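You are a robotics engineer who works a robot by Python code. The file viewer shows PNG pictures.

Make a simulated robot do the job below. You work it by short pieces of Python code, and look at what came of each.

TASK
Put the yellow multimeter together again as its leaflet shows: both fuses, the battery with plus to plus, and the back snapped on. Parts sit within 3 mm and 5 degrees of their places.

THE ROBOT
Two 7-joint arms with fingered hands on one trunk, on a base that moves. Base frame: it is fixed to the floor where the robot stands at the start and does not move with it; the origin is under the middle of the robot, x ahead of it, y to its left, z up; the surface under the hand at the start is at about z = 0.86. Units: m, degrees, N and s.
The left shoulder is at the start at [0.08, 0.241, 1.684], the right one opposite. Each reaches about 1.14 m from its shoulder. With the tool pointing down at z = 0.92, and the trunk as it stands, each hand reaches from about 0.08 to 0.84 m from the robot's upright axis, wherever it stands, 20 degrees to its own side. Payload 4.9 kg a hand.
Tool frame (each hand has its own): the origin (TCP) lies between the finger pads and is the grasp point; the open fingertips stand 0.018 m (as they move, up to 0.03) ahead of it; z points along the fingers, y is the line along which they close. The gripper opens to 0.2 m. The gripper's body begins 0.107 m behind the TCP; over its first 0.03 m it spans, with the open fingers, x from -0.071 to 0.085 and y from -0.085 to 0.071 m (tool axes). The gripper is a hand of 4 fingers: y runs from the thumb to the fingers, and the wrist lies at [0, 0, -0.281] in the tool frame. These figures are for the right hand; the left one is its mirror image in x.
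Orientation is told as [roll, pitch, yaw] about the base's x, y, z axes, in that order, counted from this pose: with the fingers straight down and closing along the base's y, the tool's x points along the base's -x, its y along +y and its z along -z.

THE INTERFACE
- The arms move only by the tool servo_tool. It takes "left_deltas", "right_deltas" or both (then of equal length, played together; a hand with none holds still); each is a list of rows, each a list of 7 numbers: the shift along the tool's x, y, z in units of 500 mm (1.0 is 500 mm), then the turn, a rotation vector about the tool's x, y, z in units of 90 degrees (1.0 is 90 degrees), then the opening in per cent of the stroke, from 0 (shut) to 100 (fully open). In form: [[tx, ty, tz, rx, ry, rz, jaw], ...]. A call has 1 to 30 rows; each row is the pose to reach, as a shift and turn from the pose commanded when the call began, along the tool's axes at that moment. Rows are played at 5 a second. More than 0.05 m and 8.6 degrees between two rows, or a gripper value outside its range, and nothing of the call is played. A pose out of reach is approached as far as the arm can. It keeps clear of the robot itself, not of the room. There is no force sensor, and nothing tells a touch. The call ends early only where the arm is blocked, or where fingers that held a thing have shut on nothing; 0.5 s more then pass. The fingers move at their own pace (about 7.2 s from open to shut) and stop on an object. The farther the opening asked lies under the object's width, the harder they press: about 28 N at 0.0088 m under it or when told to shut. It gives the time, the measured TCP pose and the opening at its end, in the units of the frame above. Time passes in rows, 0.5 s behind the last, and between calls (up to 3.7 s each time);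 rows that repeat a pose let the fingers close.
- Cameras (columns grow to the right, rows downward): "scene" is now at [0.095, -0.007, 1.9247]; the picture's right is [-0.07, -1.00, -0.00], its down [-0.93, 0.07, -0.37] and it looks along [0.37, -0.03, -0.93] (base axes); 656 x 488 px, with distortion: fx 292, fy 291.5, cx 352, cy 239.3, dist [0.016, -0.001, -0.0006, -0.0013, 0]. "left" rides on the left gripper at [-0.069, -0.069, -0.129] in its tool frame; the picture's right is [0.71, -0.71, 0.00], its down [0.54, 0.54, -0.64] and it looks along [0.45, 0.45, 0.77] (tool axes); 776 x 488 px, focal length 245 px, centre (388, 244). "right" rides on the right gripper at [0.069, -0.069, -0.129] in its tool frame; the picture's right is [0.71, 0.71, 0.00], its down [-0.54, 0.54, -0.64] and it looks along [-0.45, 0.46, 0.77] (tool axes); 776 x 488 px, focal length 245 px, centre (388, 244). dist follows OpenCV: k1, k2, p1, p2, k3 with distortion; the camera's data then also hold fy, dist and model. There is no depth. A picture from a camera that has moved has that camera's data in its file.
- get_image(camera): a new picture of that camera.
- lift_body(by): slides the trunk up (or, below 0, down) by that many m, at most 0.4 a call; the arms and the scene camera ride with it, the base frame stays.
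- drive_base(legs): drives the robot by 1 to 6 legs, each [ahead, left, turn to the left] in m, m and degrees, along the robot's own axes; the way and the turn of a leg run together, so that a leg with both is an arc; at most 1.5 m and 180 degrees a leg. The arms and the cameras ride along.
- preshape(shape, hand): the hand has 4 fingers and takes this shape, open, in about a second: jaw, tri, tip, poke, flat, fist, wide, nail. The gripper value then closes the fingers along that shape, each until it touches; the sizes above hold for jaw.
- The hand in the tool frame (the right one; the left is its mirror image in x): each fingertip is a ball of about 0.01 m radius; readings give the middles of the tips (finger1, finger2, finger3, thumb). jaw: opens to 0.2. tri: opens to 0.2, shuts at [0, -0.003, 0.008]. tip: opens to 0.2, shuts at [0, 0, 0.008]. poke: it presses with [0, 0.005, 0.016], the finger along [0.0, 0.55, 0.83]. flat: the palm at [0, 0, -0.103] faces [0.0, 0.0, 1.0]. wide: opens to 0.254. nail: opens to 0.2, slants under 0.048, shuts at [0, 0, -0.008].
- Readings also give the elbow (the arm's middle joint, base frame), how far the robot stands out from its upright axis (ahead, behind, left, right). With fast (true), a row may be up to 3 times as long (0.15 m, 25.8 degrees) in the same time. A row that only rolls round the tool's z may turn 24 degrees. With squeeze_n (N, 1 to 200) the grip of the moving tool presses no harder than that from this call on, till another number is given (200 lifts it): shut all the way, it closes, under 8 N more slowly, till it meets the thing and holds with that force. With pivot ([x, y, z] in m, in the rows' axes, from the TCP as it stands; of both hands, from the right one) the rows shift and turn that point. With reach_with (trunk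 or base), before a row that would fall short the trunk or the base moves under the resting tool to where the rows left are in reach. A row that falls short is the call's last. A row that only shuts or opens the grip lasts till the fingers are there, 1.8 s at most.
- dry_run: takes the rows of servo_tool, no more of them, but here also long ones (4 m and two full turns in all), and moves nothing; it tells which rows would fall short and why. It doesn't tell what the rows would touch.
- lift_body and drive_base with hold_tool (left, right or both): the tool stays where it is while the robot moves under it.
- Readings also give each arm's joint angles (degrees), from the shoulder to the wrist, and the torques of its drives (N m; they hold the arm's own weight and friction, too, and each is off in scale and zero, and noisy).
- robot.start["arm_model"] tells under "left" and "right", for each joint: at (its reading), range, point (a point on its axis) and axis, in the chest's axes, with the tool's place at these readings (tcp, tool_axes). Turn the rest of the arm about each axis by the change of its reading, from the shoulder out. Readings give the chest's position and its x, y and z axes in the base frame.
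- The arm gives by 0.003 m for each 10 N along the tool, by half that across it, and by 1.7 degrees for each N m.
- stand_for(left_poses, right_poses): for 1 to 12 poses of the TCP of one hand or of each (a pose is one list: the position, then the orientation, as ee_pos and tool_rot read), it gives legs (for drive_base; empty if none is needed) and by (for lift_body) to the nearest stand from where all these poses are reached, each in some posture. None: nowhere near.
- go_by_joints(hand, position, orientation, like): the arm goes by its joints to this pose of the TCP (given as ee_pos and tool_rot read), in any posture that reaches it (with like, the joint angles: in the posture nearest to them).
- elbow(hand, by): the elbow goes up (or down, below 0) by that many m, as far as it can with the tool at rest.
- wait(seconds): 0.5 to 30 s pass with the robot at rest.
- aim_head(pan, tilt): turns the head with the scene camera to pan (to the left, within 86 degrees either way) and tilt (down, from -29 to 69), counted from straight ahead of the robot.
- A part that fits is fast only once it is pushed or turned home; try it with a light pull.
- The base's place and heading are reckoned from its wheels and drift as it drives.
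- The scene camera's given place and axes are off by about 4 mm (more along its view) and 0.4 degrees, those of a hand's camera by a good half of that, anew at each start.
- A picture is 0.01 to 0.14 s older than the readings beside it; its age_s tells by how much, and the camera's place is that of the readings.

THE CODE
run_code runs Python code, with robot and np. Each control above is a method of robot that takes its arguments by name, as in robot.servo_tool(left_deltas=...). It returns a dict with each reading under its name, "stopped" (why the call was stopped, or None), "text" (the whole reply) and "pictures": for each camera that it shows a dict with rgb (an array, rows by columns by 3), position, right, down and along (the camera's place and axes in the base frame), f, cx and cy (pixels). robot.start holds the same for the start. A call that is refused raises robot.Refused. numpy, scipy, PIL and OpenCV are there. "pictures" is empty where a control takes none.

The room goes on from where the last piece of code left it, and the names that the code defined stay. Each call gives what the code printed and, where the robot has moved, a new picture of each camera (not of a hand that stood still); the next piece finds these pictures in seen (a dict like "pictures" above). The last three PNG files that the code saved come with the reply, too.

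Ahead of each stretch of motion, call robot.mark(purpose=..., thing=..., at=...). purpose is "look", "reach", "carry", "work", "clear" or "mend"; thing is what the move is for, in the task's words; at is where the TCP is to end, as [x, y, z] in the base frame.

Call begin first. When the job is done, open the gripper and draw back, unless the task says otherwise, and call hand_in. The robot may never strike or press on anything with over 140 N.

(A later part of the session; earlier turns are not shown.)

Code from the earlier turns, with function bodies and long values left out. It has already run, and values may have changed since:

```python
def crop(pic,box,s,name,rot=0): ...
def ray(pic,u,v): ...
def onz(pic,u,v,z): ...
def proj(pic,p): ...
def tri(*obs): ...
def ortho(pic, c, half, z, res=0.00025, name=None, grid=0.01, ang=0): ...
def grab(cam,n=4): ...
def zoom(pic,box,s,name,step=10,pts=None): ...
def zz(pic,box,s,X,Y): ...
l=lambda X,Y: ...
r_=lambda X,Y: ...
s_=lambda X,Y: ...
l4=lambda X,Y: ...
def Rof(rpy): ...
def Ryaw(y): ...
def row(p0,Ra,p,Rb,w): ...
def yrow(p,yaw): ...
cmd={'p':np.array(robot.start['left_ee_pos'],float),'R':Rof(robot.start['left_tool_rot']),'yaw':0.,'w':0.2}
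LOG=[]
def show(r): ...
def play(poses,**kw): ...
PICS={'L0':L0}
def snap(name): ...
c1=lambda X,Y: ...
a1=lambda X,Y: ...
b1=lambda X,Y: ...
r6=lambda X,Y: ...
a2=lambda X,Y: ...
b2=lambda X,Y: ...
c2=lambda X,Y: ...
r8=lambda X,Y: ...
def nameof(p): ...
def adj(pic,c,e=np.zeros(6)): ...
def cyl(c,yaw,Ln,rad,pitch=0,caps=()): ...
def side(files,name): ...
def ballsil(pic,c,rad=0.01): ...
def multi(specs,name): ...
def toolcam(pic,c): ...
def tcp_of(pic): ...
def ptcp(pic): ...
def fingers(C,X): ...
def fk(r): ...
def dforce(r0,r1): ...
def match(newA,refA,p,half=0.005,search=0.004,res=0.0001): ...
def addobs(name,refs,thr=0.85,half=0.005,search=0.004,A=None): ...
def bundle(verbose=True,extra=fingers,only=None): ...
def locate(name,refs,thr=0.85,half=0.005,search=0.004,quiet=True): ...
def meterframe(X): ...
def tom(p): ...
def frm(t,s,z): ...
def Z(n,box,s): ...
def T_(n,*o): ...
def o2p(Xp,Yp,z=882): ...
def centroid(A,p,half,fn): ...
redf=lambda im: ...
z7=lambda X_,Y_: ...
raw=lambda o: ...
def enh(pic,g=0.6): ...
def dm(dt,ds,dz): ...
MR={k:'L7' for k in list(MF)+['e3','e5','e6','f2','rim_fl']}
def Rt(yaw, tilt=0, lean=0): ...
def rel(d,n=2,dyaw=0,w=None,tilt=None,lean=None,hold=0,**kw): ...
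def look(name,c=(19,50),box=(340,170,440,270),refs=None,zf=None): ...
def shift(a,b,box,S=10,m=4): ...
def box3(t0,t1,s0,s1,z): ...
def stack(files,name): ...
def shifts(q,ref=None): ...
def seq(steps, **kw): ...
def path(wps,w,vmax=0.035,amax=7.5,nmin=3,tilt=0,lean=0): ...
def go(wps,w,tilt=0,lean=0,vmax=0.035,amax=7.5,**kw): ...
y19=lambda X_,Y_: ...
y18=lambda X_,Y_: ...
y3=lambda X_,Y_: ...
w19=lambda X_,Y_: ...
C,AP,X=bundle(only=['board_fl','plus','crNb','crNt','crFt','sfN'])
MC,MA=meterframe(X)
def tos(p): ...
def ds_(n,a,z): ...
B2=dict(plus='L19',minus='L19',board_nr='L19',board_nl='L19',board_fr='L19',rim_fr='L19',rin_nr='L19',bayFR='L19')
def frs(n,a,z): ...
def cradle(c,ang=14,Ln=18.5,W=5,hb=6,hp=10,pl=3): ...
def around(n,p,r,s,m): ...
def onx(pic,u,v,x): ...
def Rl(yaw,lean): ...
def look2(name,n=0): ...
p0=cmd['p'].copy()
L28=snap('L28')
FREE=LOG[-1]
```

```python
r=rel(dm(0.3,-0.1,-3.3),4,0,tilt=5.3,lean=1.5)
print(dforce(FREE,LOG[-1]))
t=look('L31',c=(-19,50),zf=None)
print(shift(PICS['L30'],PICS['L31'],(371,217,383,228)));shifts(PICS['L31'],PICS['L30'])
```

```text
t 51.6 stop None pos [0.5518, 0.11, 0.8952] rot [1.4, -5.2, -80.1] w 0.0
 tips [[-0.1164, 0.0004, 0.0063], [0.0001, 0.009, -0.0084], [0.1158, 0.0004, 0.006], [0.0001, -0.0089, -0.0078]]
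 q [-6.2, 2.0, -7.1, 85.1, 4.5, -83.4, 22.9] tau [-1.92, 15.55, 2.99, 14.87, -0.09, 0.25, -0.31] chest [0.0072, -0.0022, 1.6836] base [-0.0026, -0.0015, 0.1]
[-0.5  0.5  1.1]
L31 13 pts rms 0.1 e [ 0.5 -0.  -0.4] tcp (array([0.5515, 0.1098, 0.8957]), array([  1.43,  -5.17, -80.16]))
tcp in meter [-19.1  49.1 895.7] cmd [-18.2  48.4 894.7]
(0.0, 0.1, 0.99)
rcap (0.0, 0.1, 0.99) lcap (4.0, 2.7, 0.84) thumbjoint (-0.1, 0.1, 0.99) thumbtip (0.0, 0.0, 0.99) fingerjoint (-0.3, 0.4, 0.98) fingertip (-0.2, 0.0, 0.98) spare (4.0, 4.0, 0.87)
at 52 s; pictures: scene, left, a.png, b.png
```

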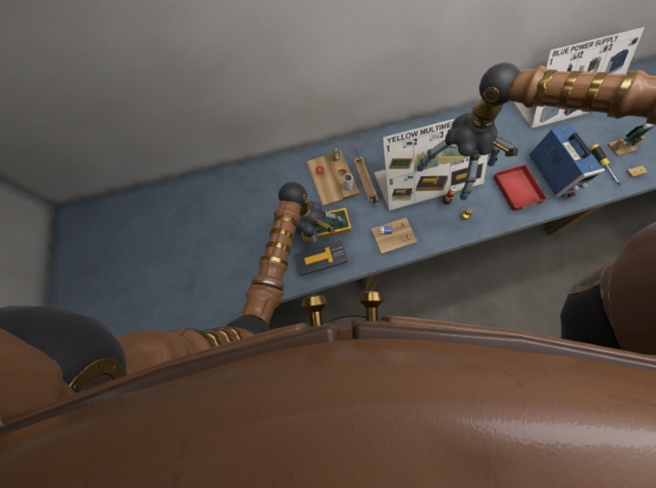

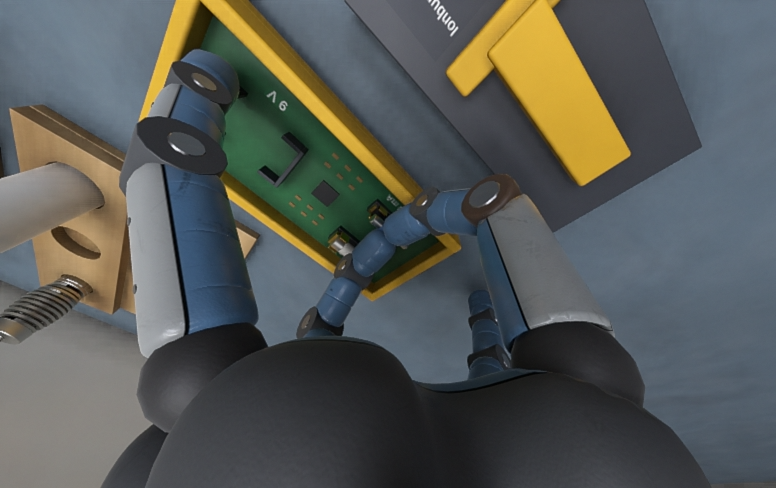

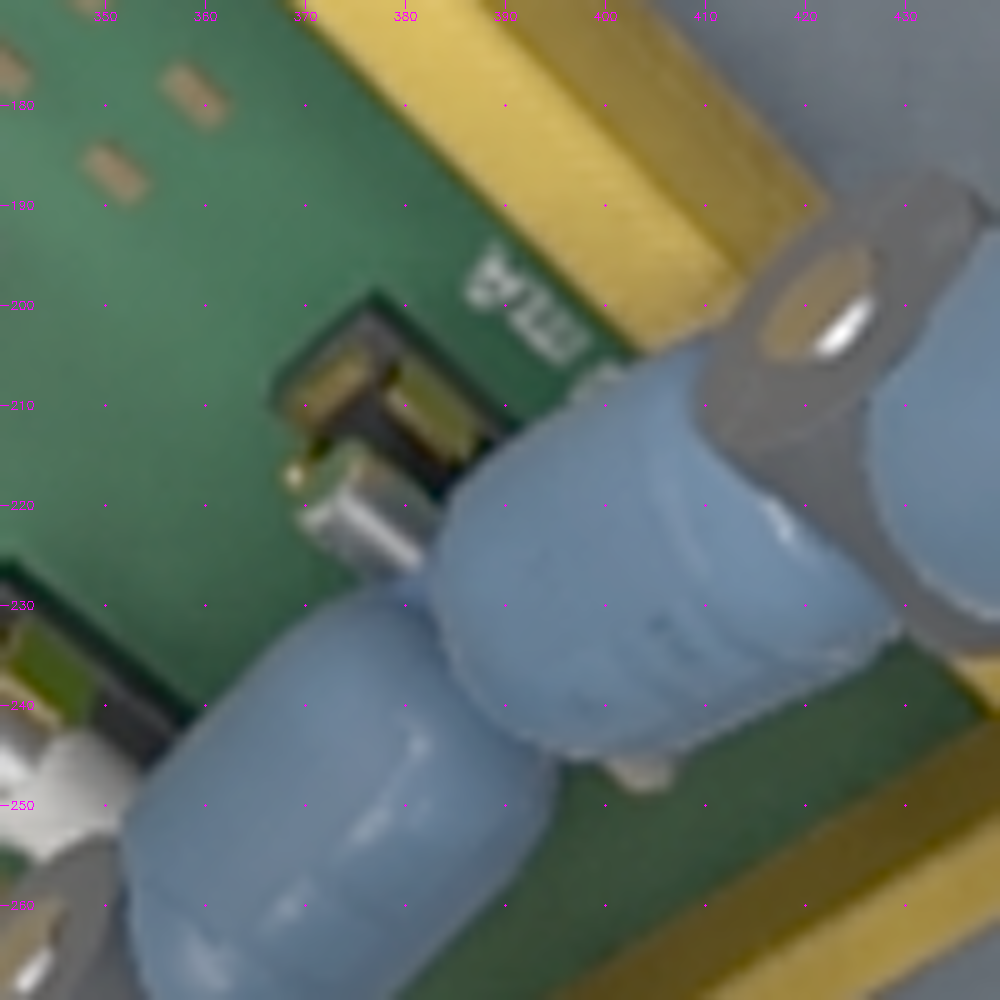

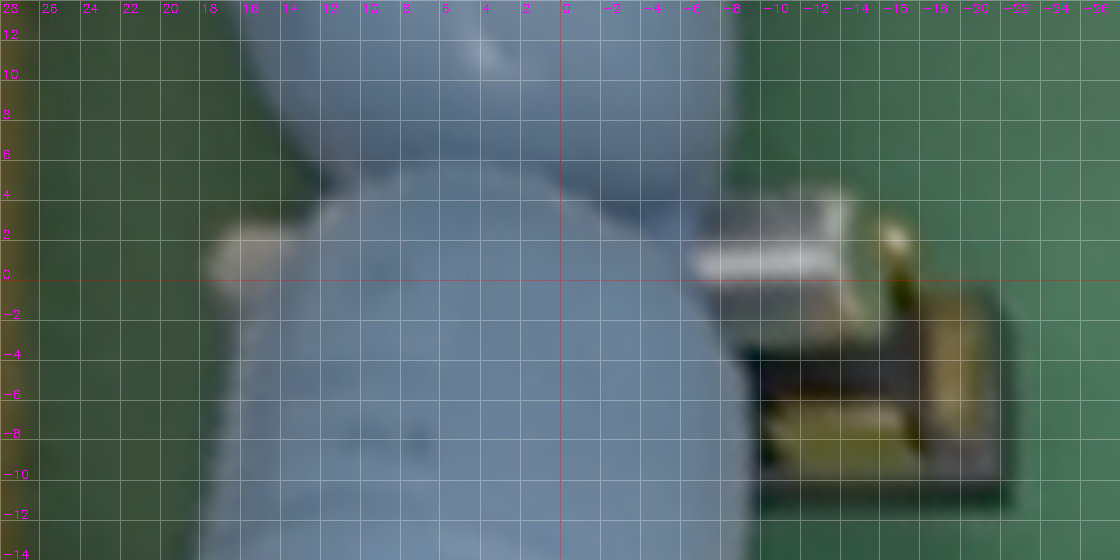

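```python
p0=cmd['p'].copy();y=cmd['yaw']
r=play([(p0+dm(-0.1,-0.1,-0.8),Rt(y,5.2,2.4),0),(p0+dm(-0.2,-0.15,-1.5),Rt(y,5.1,3.2),0),(p0+dm(-0.2,-0.15,-1.5),Rt(y,5.1,3.2),0)]);cmd.update(tilt=5.1,lean=3.2)
print(dforce(FREE,LOG[-1]))
t=look('L32',c=(-19,50));tm=tom(t[0])
if abs(tm[0]+19.1)<0.7 and abs(tm[1]-49.0)<0.35:
    r=seq([(0,0,0.3,0.012),(0,0,0.9,0.012),(0,0,1.8,0.012),(0,0,4,0.012),(0,0,7,0.012)])
    t=look('L33',c=(-19,50),zf=0.893)
```

```text
t 52.4 stop None pos [0.5518, 0.1081, 0.8945] rot [3.3, -5.1, -80.3] w 0.0
 tips [[-0.1164, 0.0004, 0.0063], [0.0001, 0.009, -0.0084], [0.1158, 0.0004, 0.006], [0.0001, -0.0089, -0.0078]]
 q [-6.4, 1.1, -7.3, 85.9, 3.6, -81.7, 23.2] tau [-1.83, 14.68, 2.82, 13.97, 0.15, 0.17, -0.37] chest [0.0069, -0.0021, 1.6836] base [-0.0026, -0.0015, 0.1]
[-0.2  1.2  2.8]
L32 13 pts rms 0.12 e [ 1.2  0.7 -0.6] tcp (array([0.5518, 0.1088, 0.8948]), array([  3.34,  -5.06, -80.43]))
tcp in meter [-19.   48.1 894.8] cmd [-18.4  48.2 893.2]
at 52 s; pictures: scene, a.png, b.png
```

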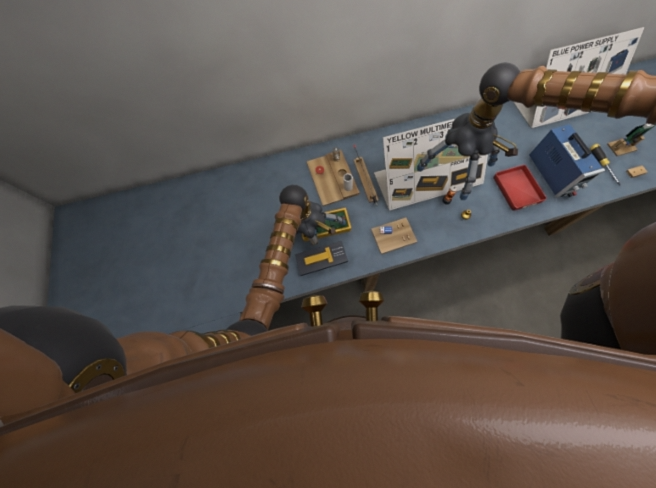

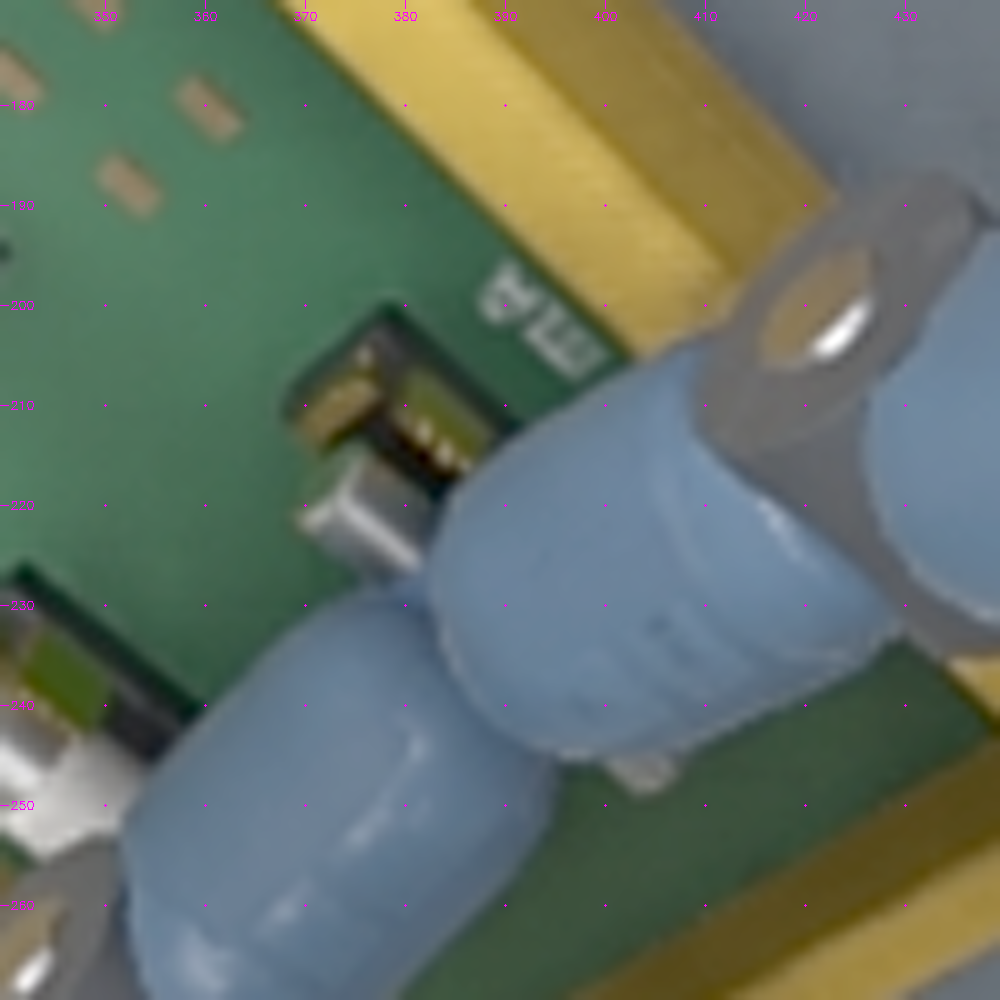

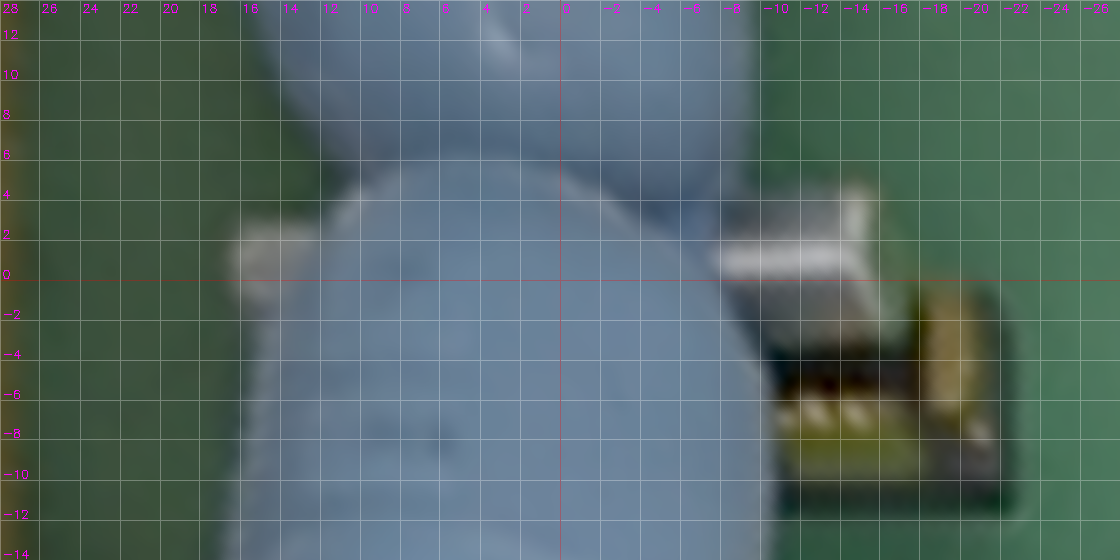

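```python
r=seq([(0,0.6,0.5,0),(0,0.6,0.4,0)])
print(dforce(FREE,LOG[-1]))
t=look('L32b',c=(-19,50));tm=tom(t[0])
if abs(tm[0]+19.1)<0.7 and abs(tm[1]-49.0)<0.35:
    r=seq([(0,0,0.1,0.012),(0,0,0.6,0.012),(0,0,1.5,0.012),(0,0,4,0.012),(0,0,7,0.012)])
    t=look('L33',c=(-19,50),zf=0.893)
```

```text
t 53.1 stop None pos [0.5515, 0.1112, 0.8958] rot [3.3, -5.1, -80.3] w 0.0
 tips [[-0.1164, 0.0004, 0.0063], [0.0001, 0.009, -0.0084], [0.1158, 0.0004, 0.006], [0.0001, -0.0089, -0.0078]]
 q [-6.4, 1.1, -7.2, 86.0, 3.6, -81.8, 23.1] tau [-1.29, 15.04, 3.35, 14.62, -0.13, 0.35, -0.37] chest [0.007, -0.0023, 1.6836] base [-0.0026, -0.0015, 0.1]
[-0.9  0.3  2.2]
L32b 13 pts rms 0.11 e [-0.  -0.6 -0.3] tcp (array([0.5517, 0.1098, 0.8949]), array([  3.36,  -5.08, -80.44]))
tcp in meter [-18.9  49.1 894.9] cmd [-18.4  48.8 893.6]
t 55.2 stop None pos [0.5507, 0.1123, 0.9009] rot [3.3, -5.0, -80.3] w 0.0119
 tips [[-0.1457, -0.0001, -0.0132], [0.0005, 0.0161, -0.0085], [0.1456, 0.0, -0.0123], [0.0004, -0.0156, -0.0082]]
 q [-6.4, 0.9, -7.2, 87.2, 3.4, -82.8, 23.2] tau [-1.64, 15.55, 2.87, 14.13, 0.06, 0.11, -0.35] chest [0.0069, -0.0022, 1.6836] base [-0.0026, -0.0015, 0.1]
L33 13 pts rms 0.1 e [ 0.1 -0.3  0. ] tcp (array([0.5511, 0.1106, 0.9019]), array([  3.32,  -5.  , -80.45]))
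tcp in meter [-19.4  49.9 901.9] cmd [-18.4  48.8 900.6]
at 55 s; pictures: scene, left, a.png, b.png
```

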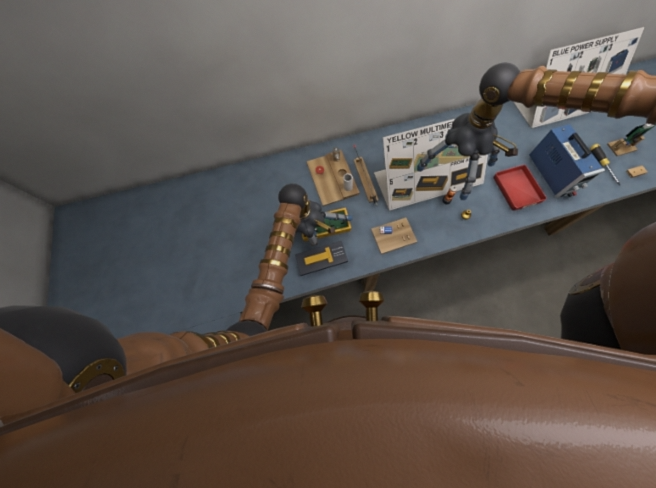

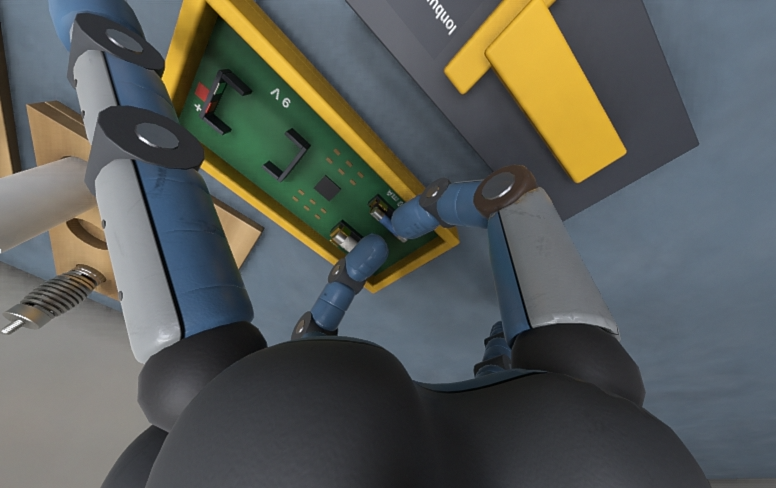

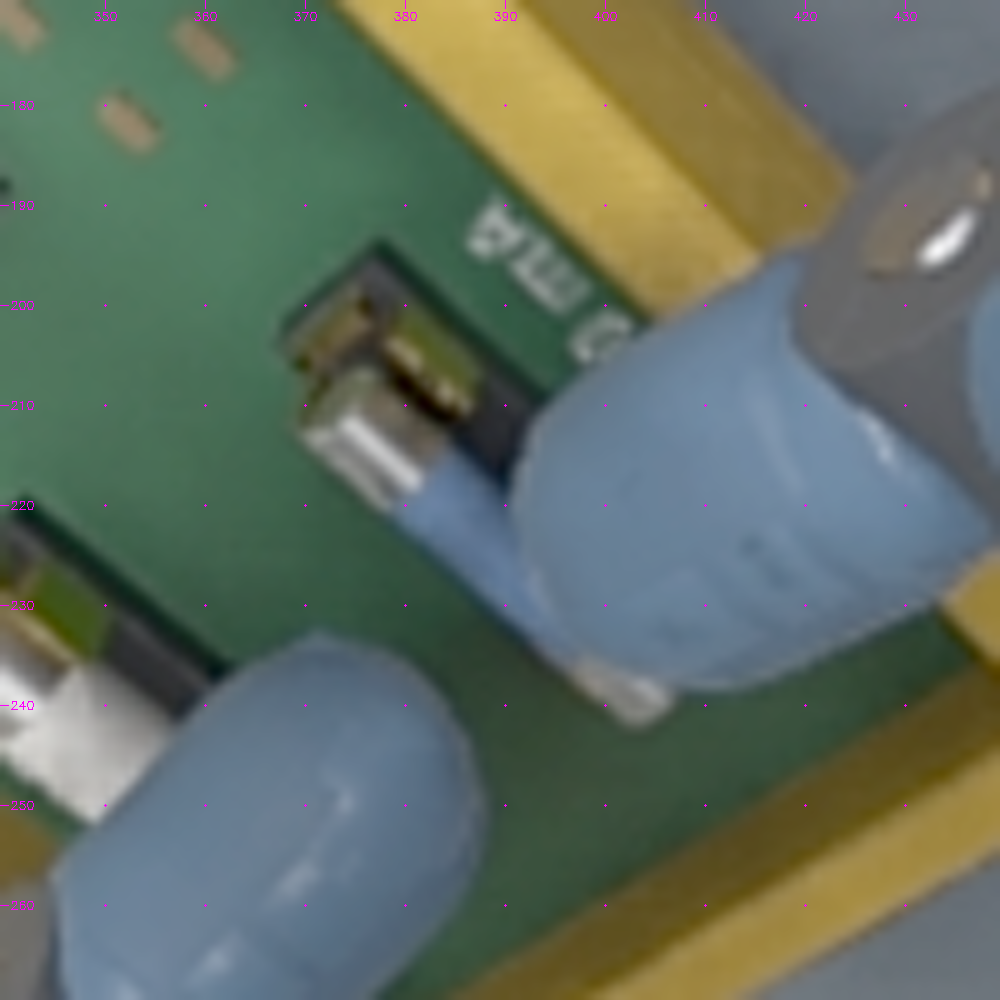

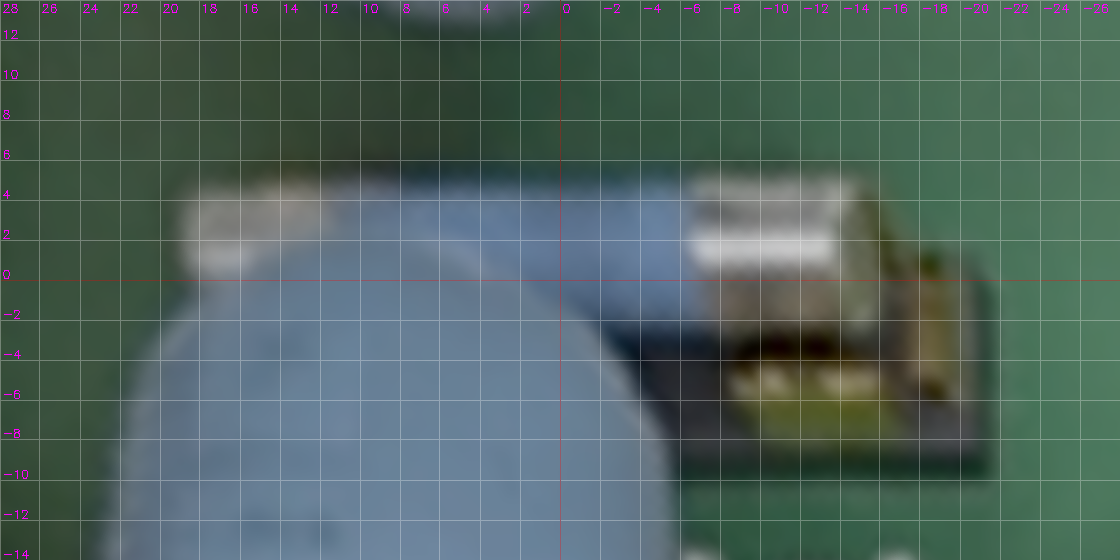

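```python
robot.mark(purpose='work',thing='small fuse',at=[float(a) for a in frm(-19,50,909)])
r=rel(dm(0.5,0,33),4,0,tilt=0,lean=0)
r=robot.preshape(shape='poke',hand='left');LOG.append(r);show(r)
t=look('L34',c=(-19,50),zf=0.895)
```

```text
t 56.6 stop None pos [0.553, 0.1096, 0.9349] rot [0.1, -0.1, -80.1] w 0.012
 tips [[-0.1457, -0.0001, -0.0132], [0.0005, 0.0161, -0.0085], [0.1456, 0.0, -0.0123], [0.0004, -0.0156, -0.0082]]
 q [-7.6, 3.7, -8.3, 88.9, 0.6, -92.1, 25.8] tau [-1.5, 17.18, 3.1, 14.33, -0.02, -0.03, -0.38] chest [0.0073, -0.0023, 1.6836] base [-0.0026, -0.0015, 0.1]
t 58.2 stop None pos [0.553, 0.1096, 0.9349] rot [0.1, -0.2, -80.1] w 0.0
 tips [[-0.0323, -0.0001, -0.0346], [0.0003, 0.033, -0.0372], [0.0322, 0.0, -0.0348], [-0.0001, 0.0056, 0.0037]]
 q [-7.5, 3.7, -8.3, 88.9, 0.7, -92.1, 25.8] tau [-1.74, 16.65, 2.83, 14.18, -0.13, 0.06, -0.34] chest [0.0073, -0.0023, 1.6836] base [-0.0026, -0.0015, 0.1]
L34 7 pts rms 0.09 e [ 1.   1.1 -0.1] tcp (array([0.5521, 0.11  , 0.9352]), array([  0.06,  -0.07, -80.1 ]))
tcp in meter [-18.6  49.2 935.2] cmd [-17.9  48.8 933.6]
at 58 s; pictures: scene, left, a.png, b.png
```

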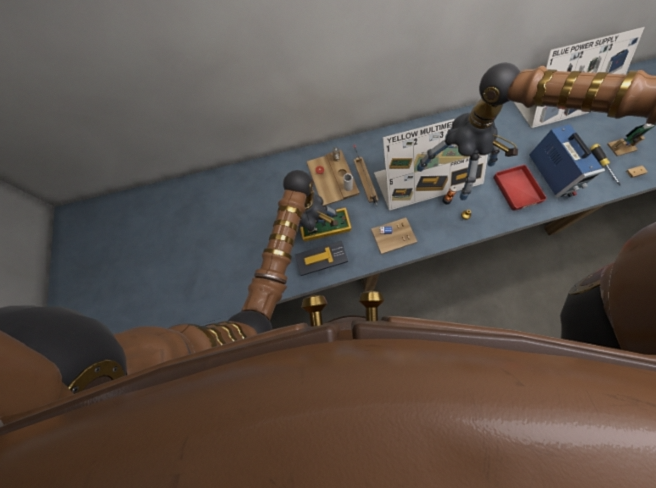

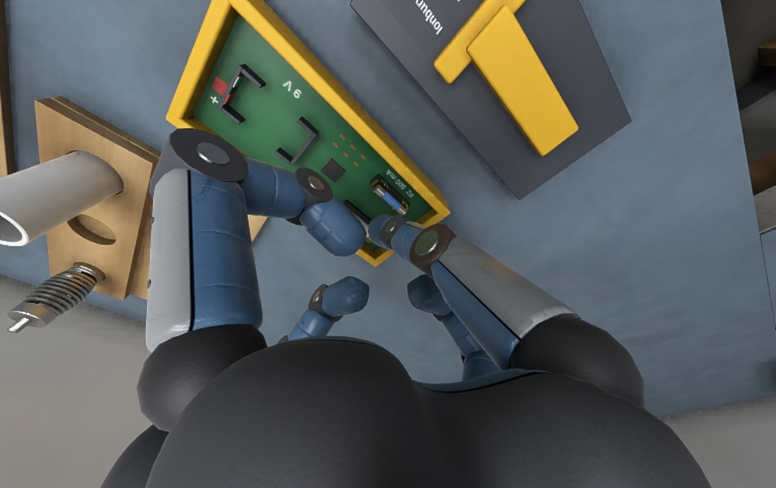

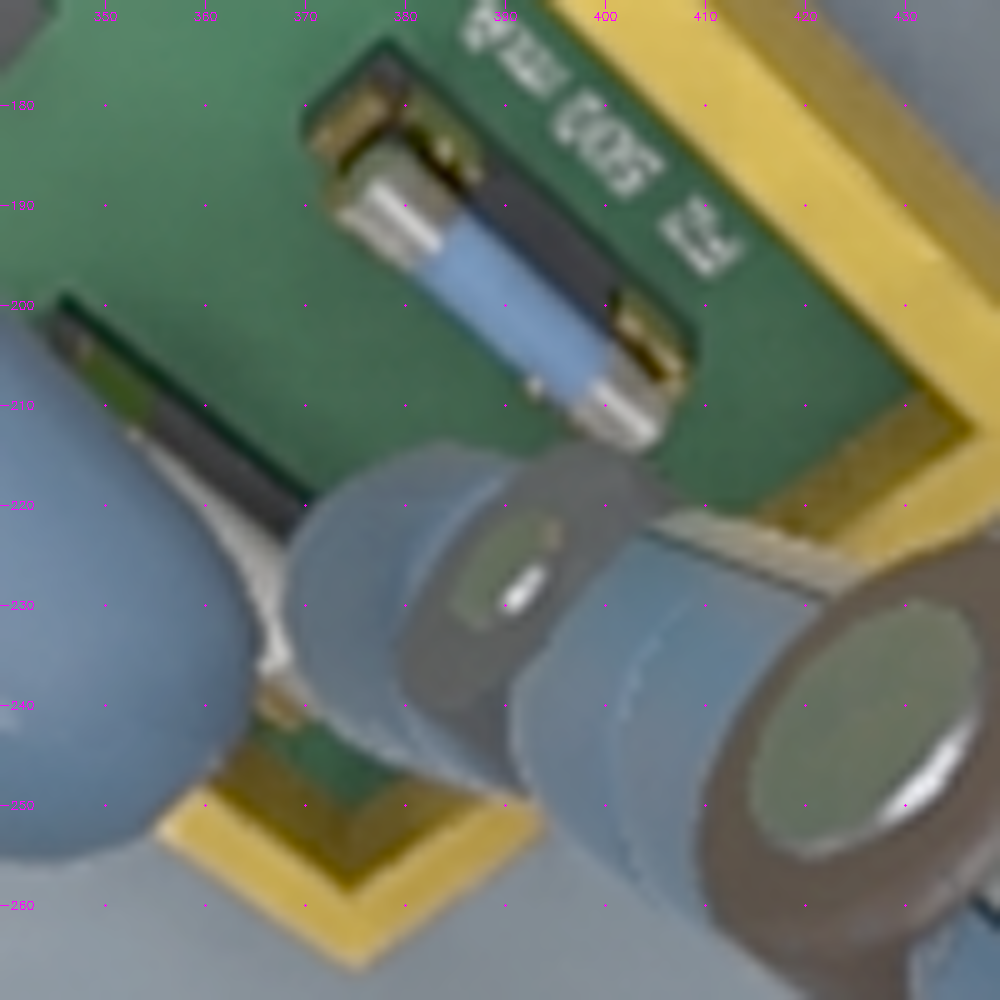

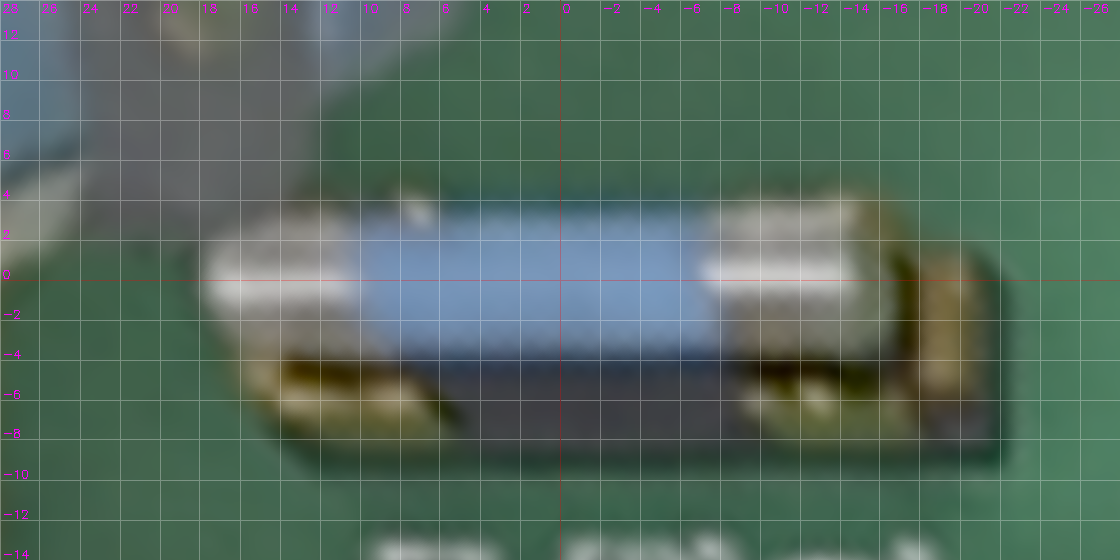

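```python
FREE=LOG[-1]
r=seq([(-2,0.2,-3,0),(-5,0.5,-10,0),(-6.6,0.7,-16,0),(-6.8,0.7,-20,0),(-6.8,0.7,-23,0),(-6.8,0.7,-25.5,0),(-6.8,0.7,-28,0),(-6.8,0.7,-30.5,0)],squeeze_n=200)
print(dforce(FREE,LOG[-1]))
t=look('L35',c=(-19,50),zf=0.889)
```

```text
t 60.3 stop None pos [0.5452, 0.1093, 0.9045] rot [0.0, -0.1, -80.1] w 0.0
 tips [[-0.0348, 0.0005, -0.0387], [0.0002, 0.0337, -0.0387], [0.0345, 0.0, -0.0387], [0.0001, -0.0007, 0.0091]]
 q [-7.7, 3.3, -8.5, 85.2, 0.7, -88.2, 26.0] tau [-0.94, 17.77, 3.45, 13.42, -0.47, 1.24, -0.34] chest [0.0044, -0.0025, 1.6839] base [-0.0027, -0.0015, 0.1]
[-4.5 -0.   5.1]
L35 7 pts rms 0.12 e [-0.1 -0.2  0.1] tcp (array([0.5443, 0.109 , 0.9056]), array([ -0.12,  -0.09, -80.11]))
tcp in meter [-26.4  49.4 905.6] cmd [-24.7  49.5 903.1]
at 60 s; pictures: scene, left, a.png, b.png
```

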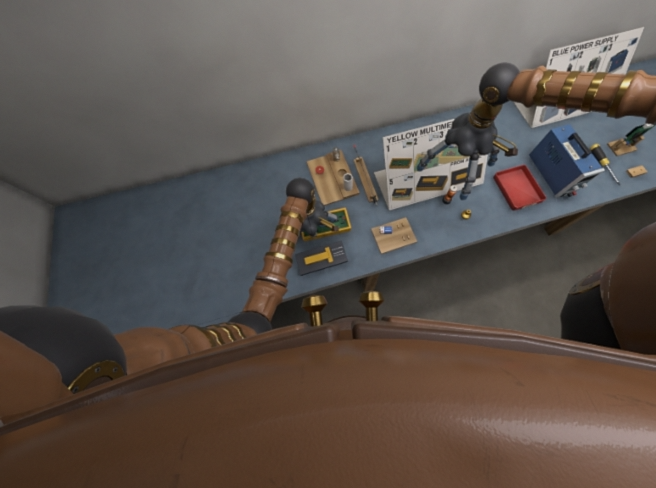

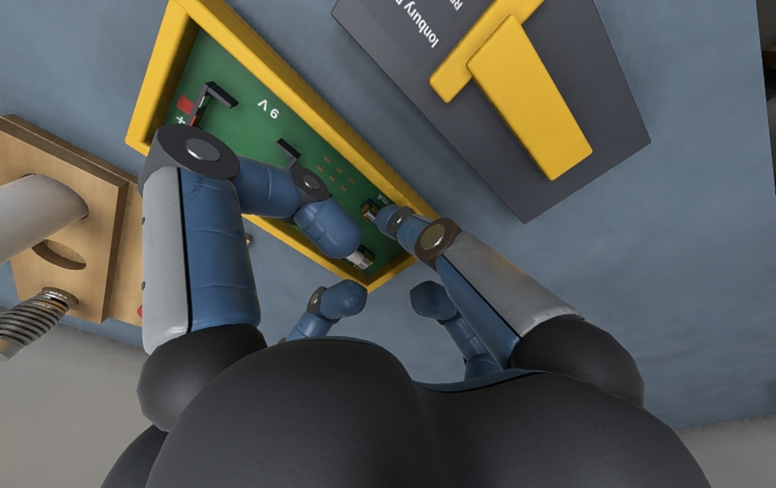

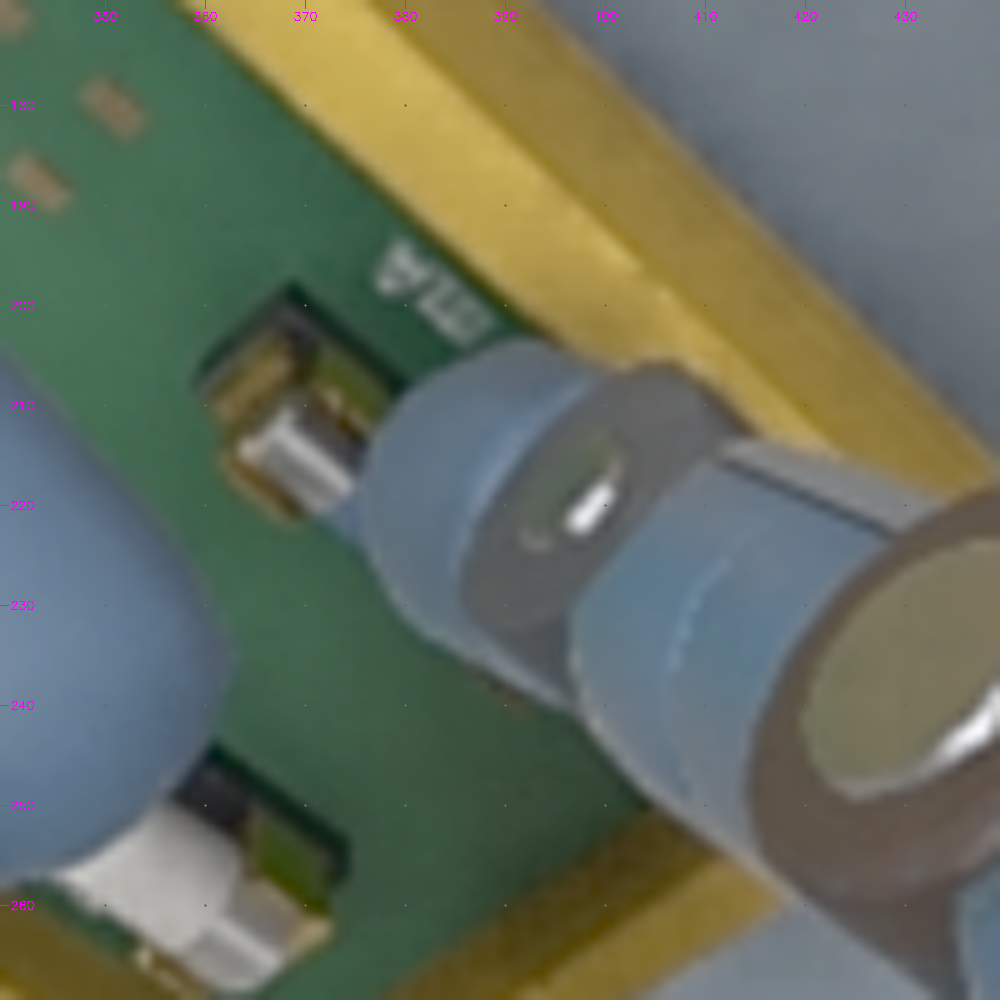

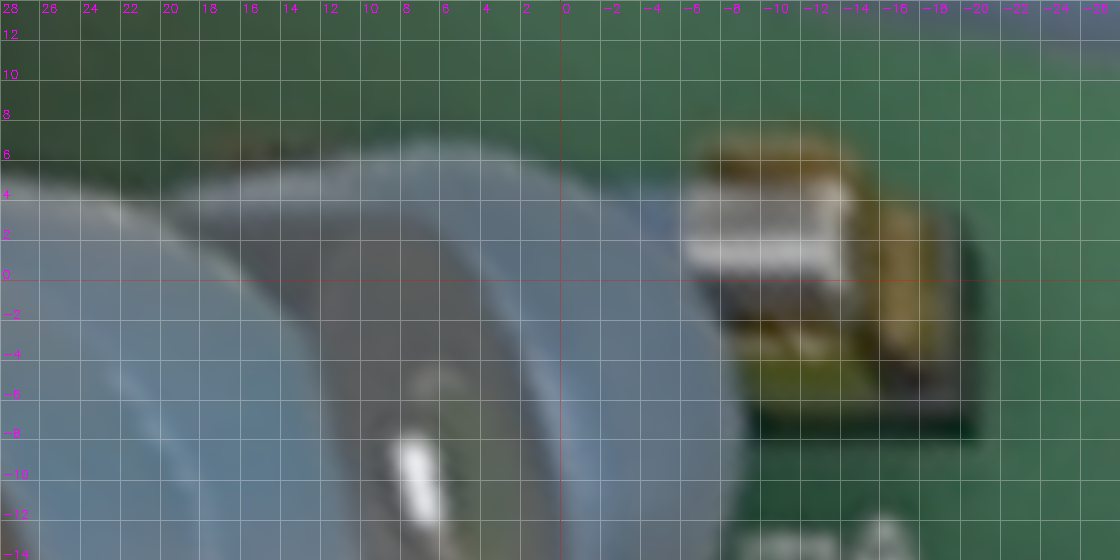

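```python
r=seq([(0,0,6,0),(1.5,0.2,11,0),(5,0.4,12,0),(6,0.4,10,0),(6,0.4,7,0),(6,0.4,4,0),(6,0.4,1.5,0),(6,0.4,-0.5,0)])
print(dforce(FREE,LOG[-1]))
t=look('L36',c=(-19,50),zf=0.889)
```

```text
t 62.3 stop None pos [0.5495, 0.1096, 0.9081] rot [-0.1, -0.2, -80.3] w 0.0
 tips [[-0.0348, 0.0005, -0.0387], [0.0002, 0.0337, -0.0387], [0.0345, 0.0, -0.0387], [0.0005, -0.0006, 0.0086]]
 q [-7.6, 4.1, -8.3, 84.6, 0.9, -88.5, 25.7] tau [-0.25, 15.72, 4.12, 9.95, -0.97, 2.22, -0.38] chest [0.0024, -0.0031, 1.6839] base [-0.0027, -0.0015, 0.1]
[-8.4 -0.7 15.9]
L36 7 pts rms 0.11 e [ 0.4 -0.  -0.2] tcp (array([0.549 , 0.1096, 0.9089]), array([ -0.09,  -0.11, -80.19]))
tcp in meter [-21.7  49.3 908.9] cmd [-18.7  49.9 902.6]
at 62 s; pictures: scene, left, a.png, b.png
```

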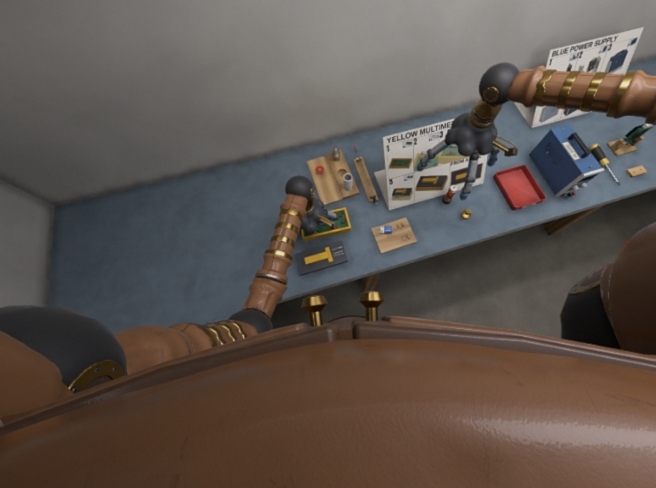

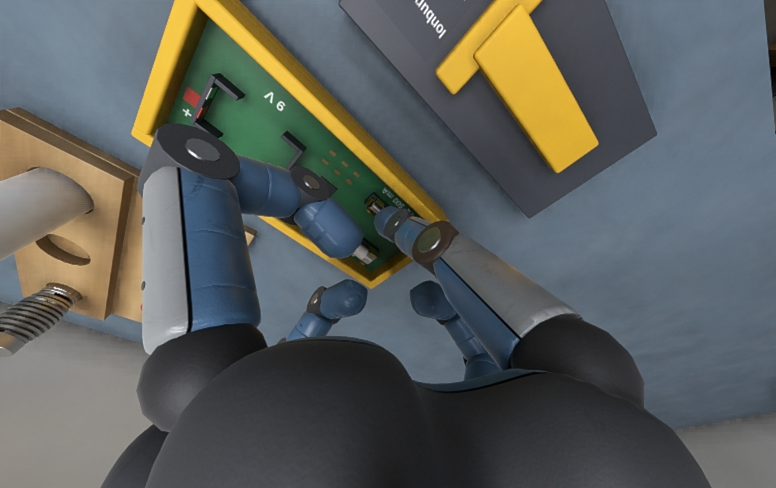

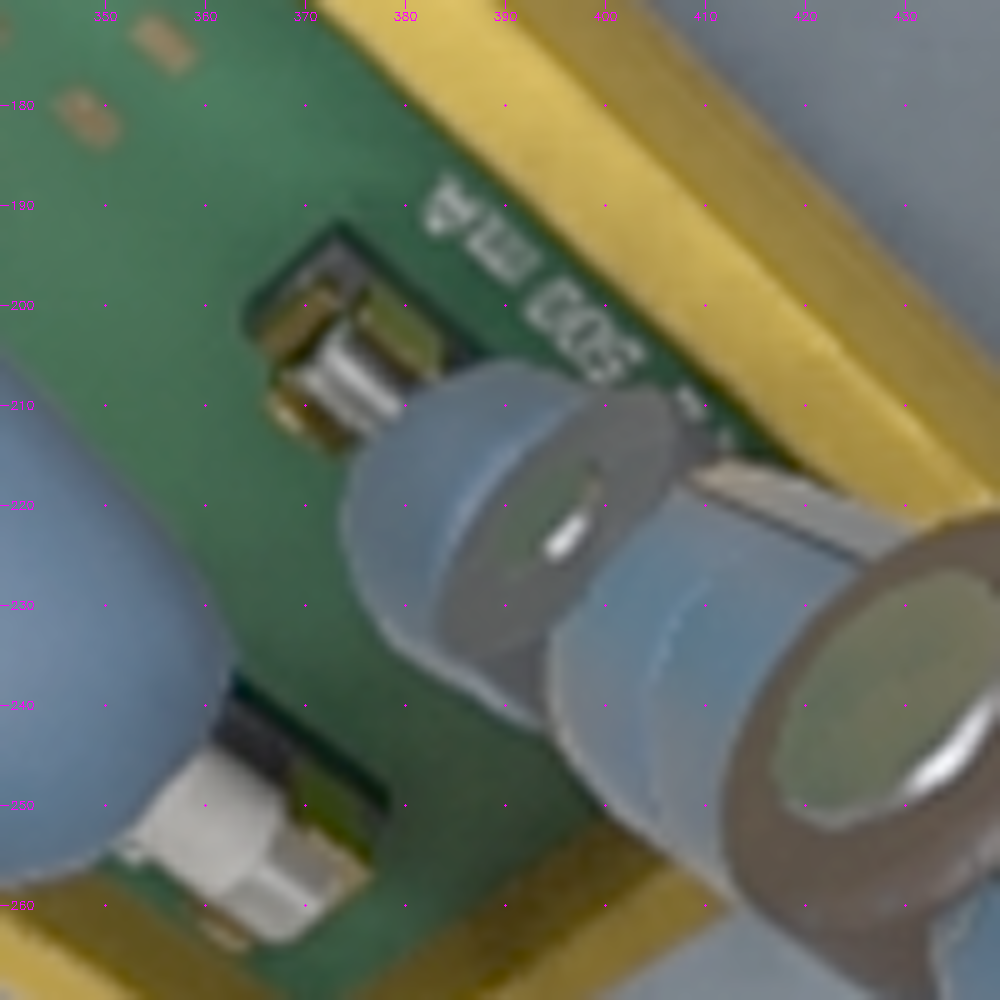

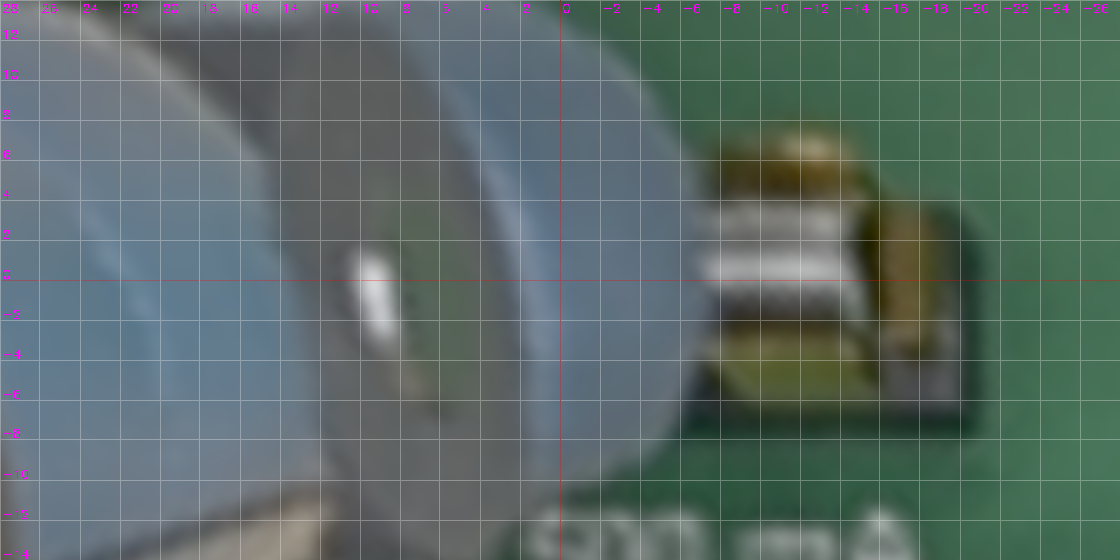

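```python
r=seq([(0,0,-1.3,0),(0,0,-2.6,0)])
print(dforce(FREE,LOG[-1]))
t=look('L37',c=(-19,50),zf=0.889)
print(match(AP['L37'],AP['L36'],frm(-18.5,37,889),0.0025,0.003)[1:])
```

```text
t 62.8 stop None pos [0.5491, 0.1096, 0.9077] rot [-0.1, -0.2, -80.3] w 0.0
 tips [[-0.0348, 0.0005, -0.0387], [0.0002, 0.0337, -0.0387], [0.0345, 0.0, -0.0387], [-0.0006, 0.0005, 0.008]]
 q [-7.6, 4.1, -8.3, 84.5, 0.9, -88.5, 25.7] tau [-0.16, 14.85, 4.33, 8.72, -1.16, 2.79, -0.32] chest [0.0035, -0.0035, 1.6833] base [-0.0027, -0.0015, 0.1]
[-10.5  -0.7  20.7]
L37 7 pts rms 0.08 e [ 0.5  0.  -0. ] tcp (array([0.5487, 0.1096, 0.9085]), array([ -0.11,  -0.12, -80.18]))
tcp in meter [-21.9  49.4 908.5] cmd [-18.7  49.9 900. ]
(0.9004044532775879, array([-0.1,  0.1]))
at 63 s; pictures: scene, a.png, b.png
```

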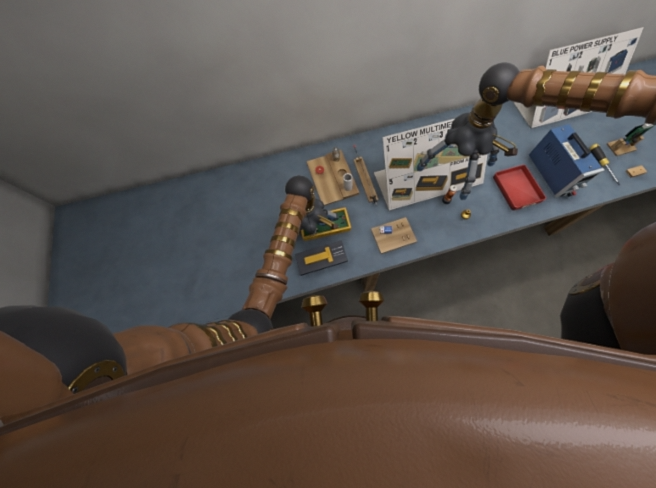

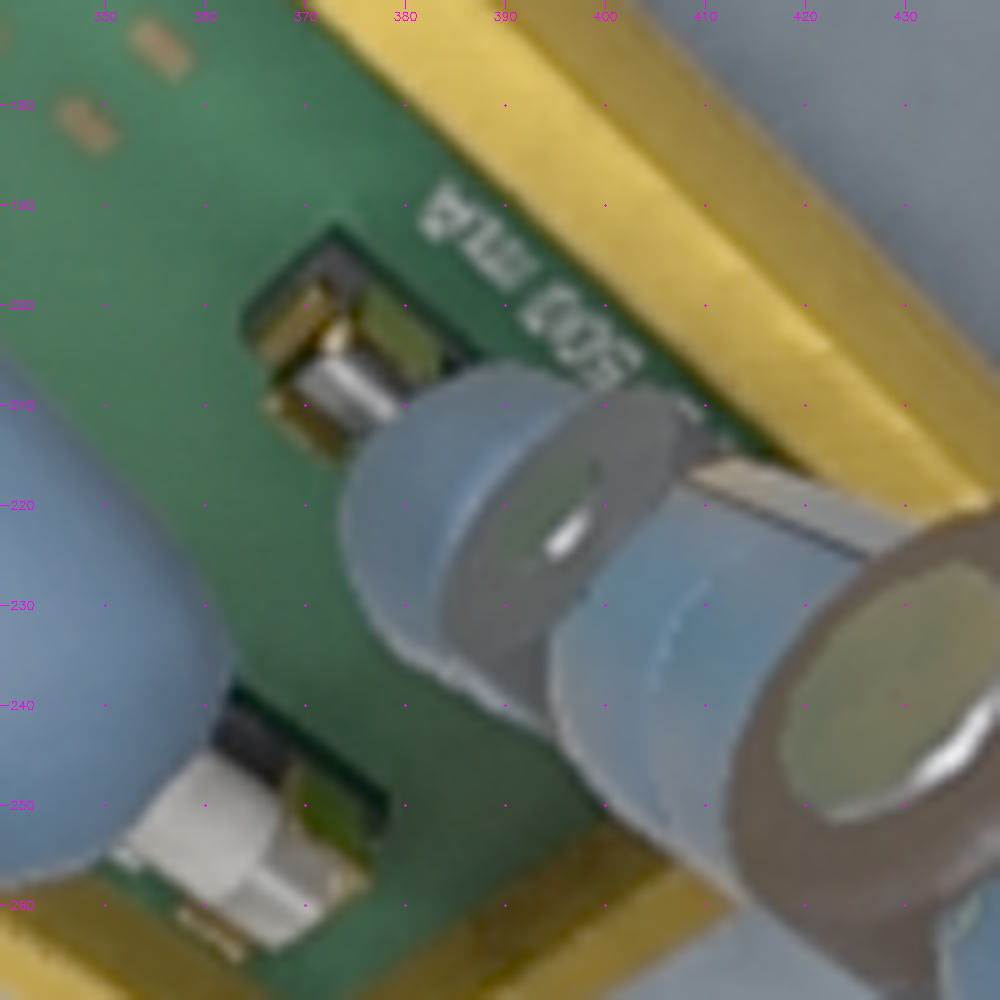

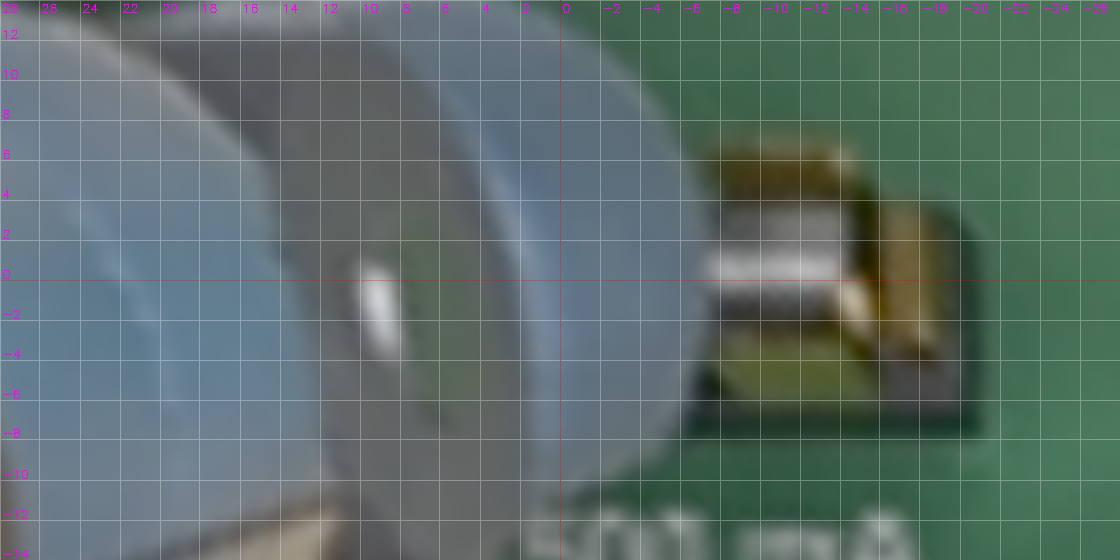

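```python
robot.mark(purpose='reach',thing='battery',at=[0.534,-0.171,0.889])
p0=cmd['p'].copy();y=cmd['yaw']
r=play([(p0+dm(-2.2,-0.4,7),y,0),(p0+dm(-2.4,-2,16),y,0),(p0+dm(-5,-15,32),y-1,0),(p0+dm(-10,-38,42),y-2,0),(p0+dm(-15,-58,46),y-3.5,0),(p0+dm(-17,-66,47),y-4,0)])
r=robot.preshape(shape='tip',hand='left');LOG.append(r);show(r)
L38=snap('L38');locate('L38',MR,half=0.004,search=0.003)
ortho(enh(AP['L38']),frm(19,50,0),(0.012,0.028),0.8911,0.00005,'/tmp/o0.bmp',grid=0.002,ang=MA);ortho(enh(AP['L38']),frm(-19,50,0),(0.012,0.028),0.8891,0.00005,'/tmp/o1.bmp',grid=0.002,ang=MA);stack(['/tmp/o0.bmp','/tmp/o1.bmp'],'a.png')
zt=X['plus'][2];print(zt,X['plus'],X['minus'])
for i,n in enumerate(('L3','L27')):ortho(enh(AP[n],.8),(0.534,-0.171),(0.02,0.032),zt,0.00006,f'/tmp/o{i}.bmp',grid=0.002,ang=-2.5)
stack(['/tmp/o0.bmp','/tmp/o1.bmp'],'b.png')
for i,n in enumerate(('L18','L38')):ortho(enh(AP[n],.7),frm(0,-47,0),(0.02,0.032),0.8906,0.00006,f'/tmp/o{i}.bmp',grid=0.002,ang=MA)
stack(['/tmp/o0.bmp','/tmp/o1.bmp'],'c.png')
```

```text
t 64.5 stop None pos [0.5445, 0.0438, 0.9458] rot [0.2, 0.2, -84.0] w 0.0
 tips [[-0.0348, 0.0005, -0.0387], [0.0002, 0.0337, -0.0387], [0.0345, 0.0, -0.0387], [0.0004, -0.0002, 0.008]]
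 q [-12.2, 5.7, -12.1, 88.3, 1.0, -93.6, 30.3] tau [-1.28, 17.31, 3.54, 14.36, -0.11, 0.12, -0.38] chest [0.0065, -0.0038, 1.6844] base [-0.0026, -0.0015, 0.1]
t 65.4 stop None pos [0.5446, 0.044, 0.9456] rot [0.1, 0.1, -84.0] w 0.1925
 tips [[-0.144, 0.0002, -0.0105], [0.0003, 0.1072, 0.0086], [0.1442, 0.0003, -0.011], [0.0005, -0.1051, 0.0109]]
 q [-12.2, 5.7, -12.0, 88.2, 1.1, -93.5, 30.3] tau [-1.86, 17.81, 3.11, 14.22, -0.13, 0.06, -0.34] chest [0.0066, -0.0037, 1.6844] base [-0.0026, -0.0015, 0.1]
L38 11 pts rms 0.1 e [-0.9  0.3 -1.1] tcp (array([0.5448, 0.0436, 0.9466]), array([  0.11,   0.13, -84.01]))
0.8860137907403459 [ 0.5275 -0.1553  0.886 ] [ 0.5415 -0.156   0.886 ]
at 66 s; pictures: scene, left, a.png, b.png, c.png
```

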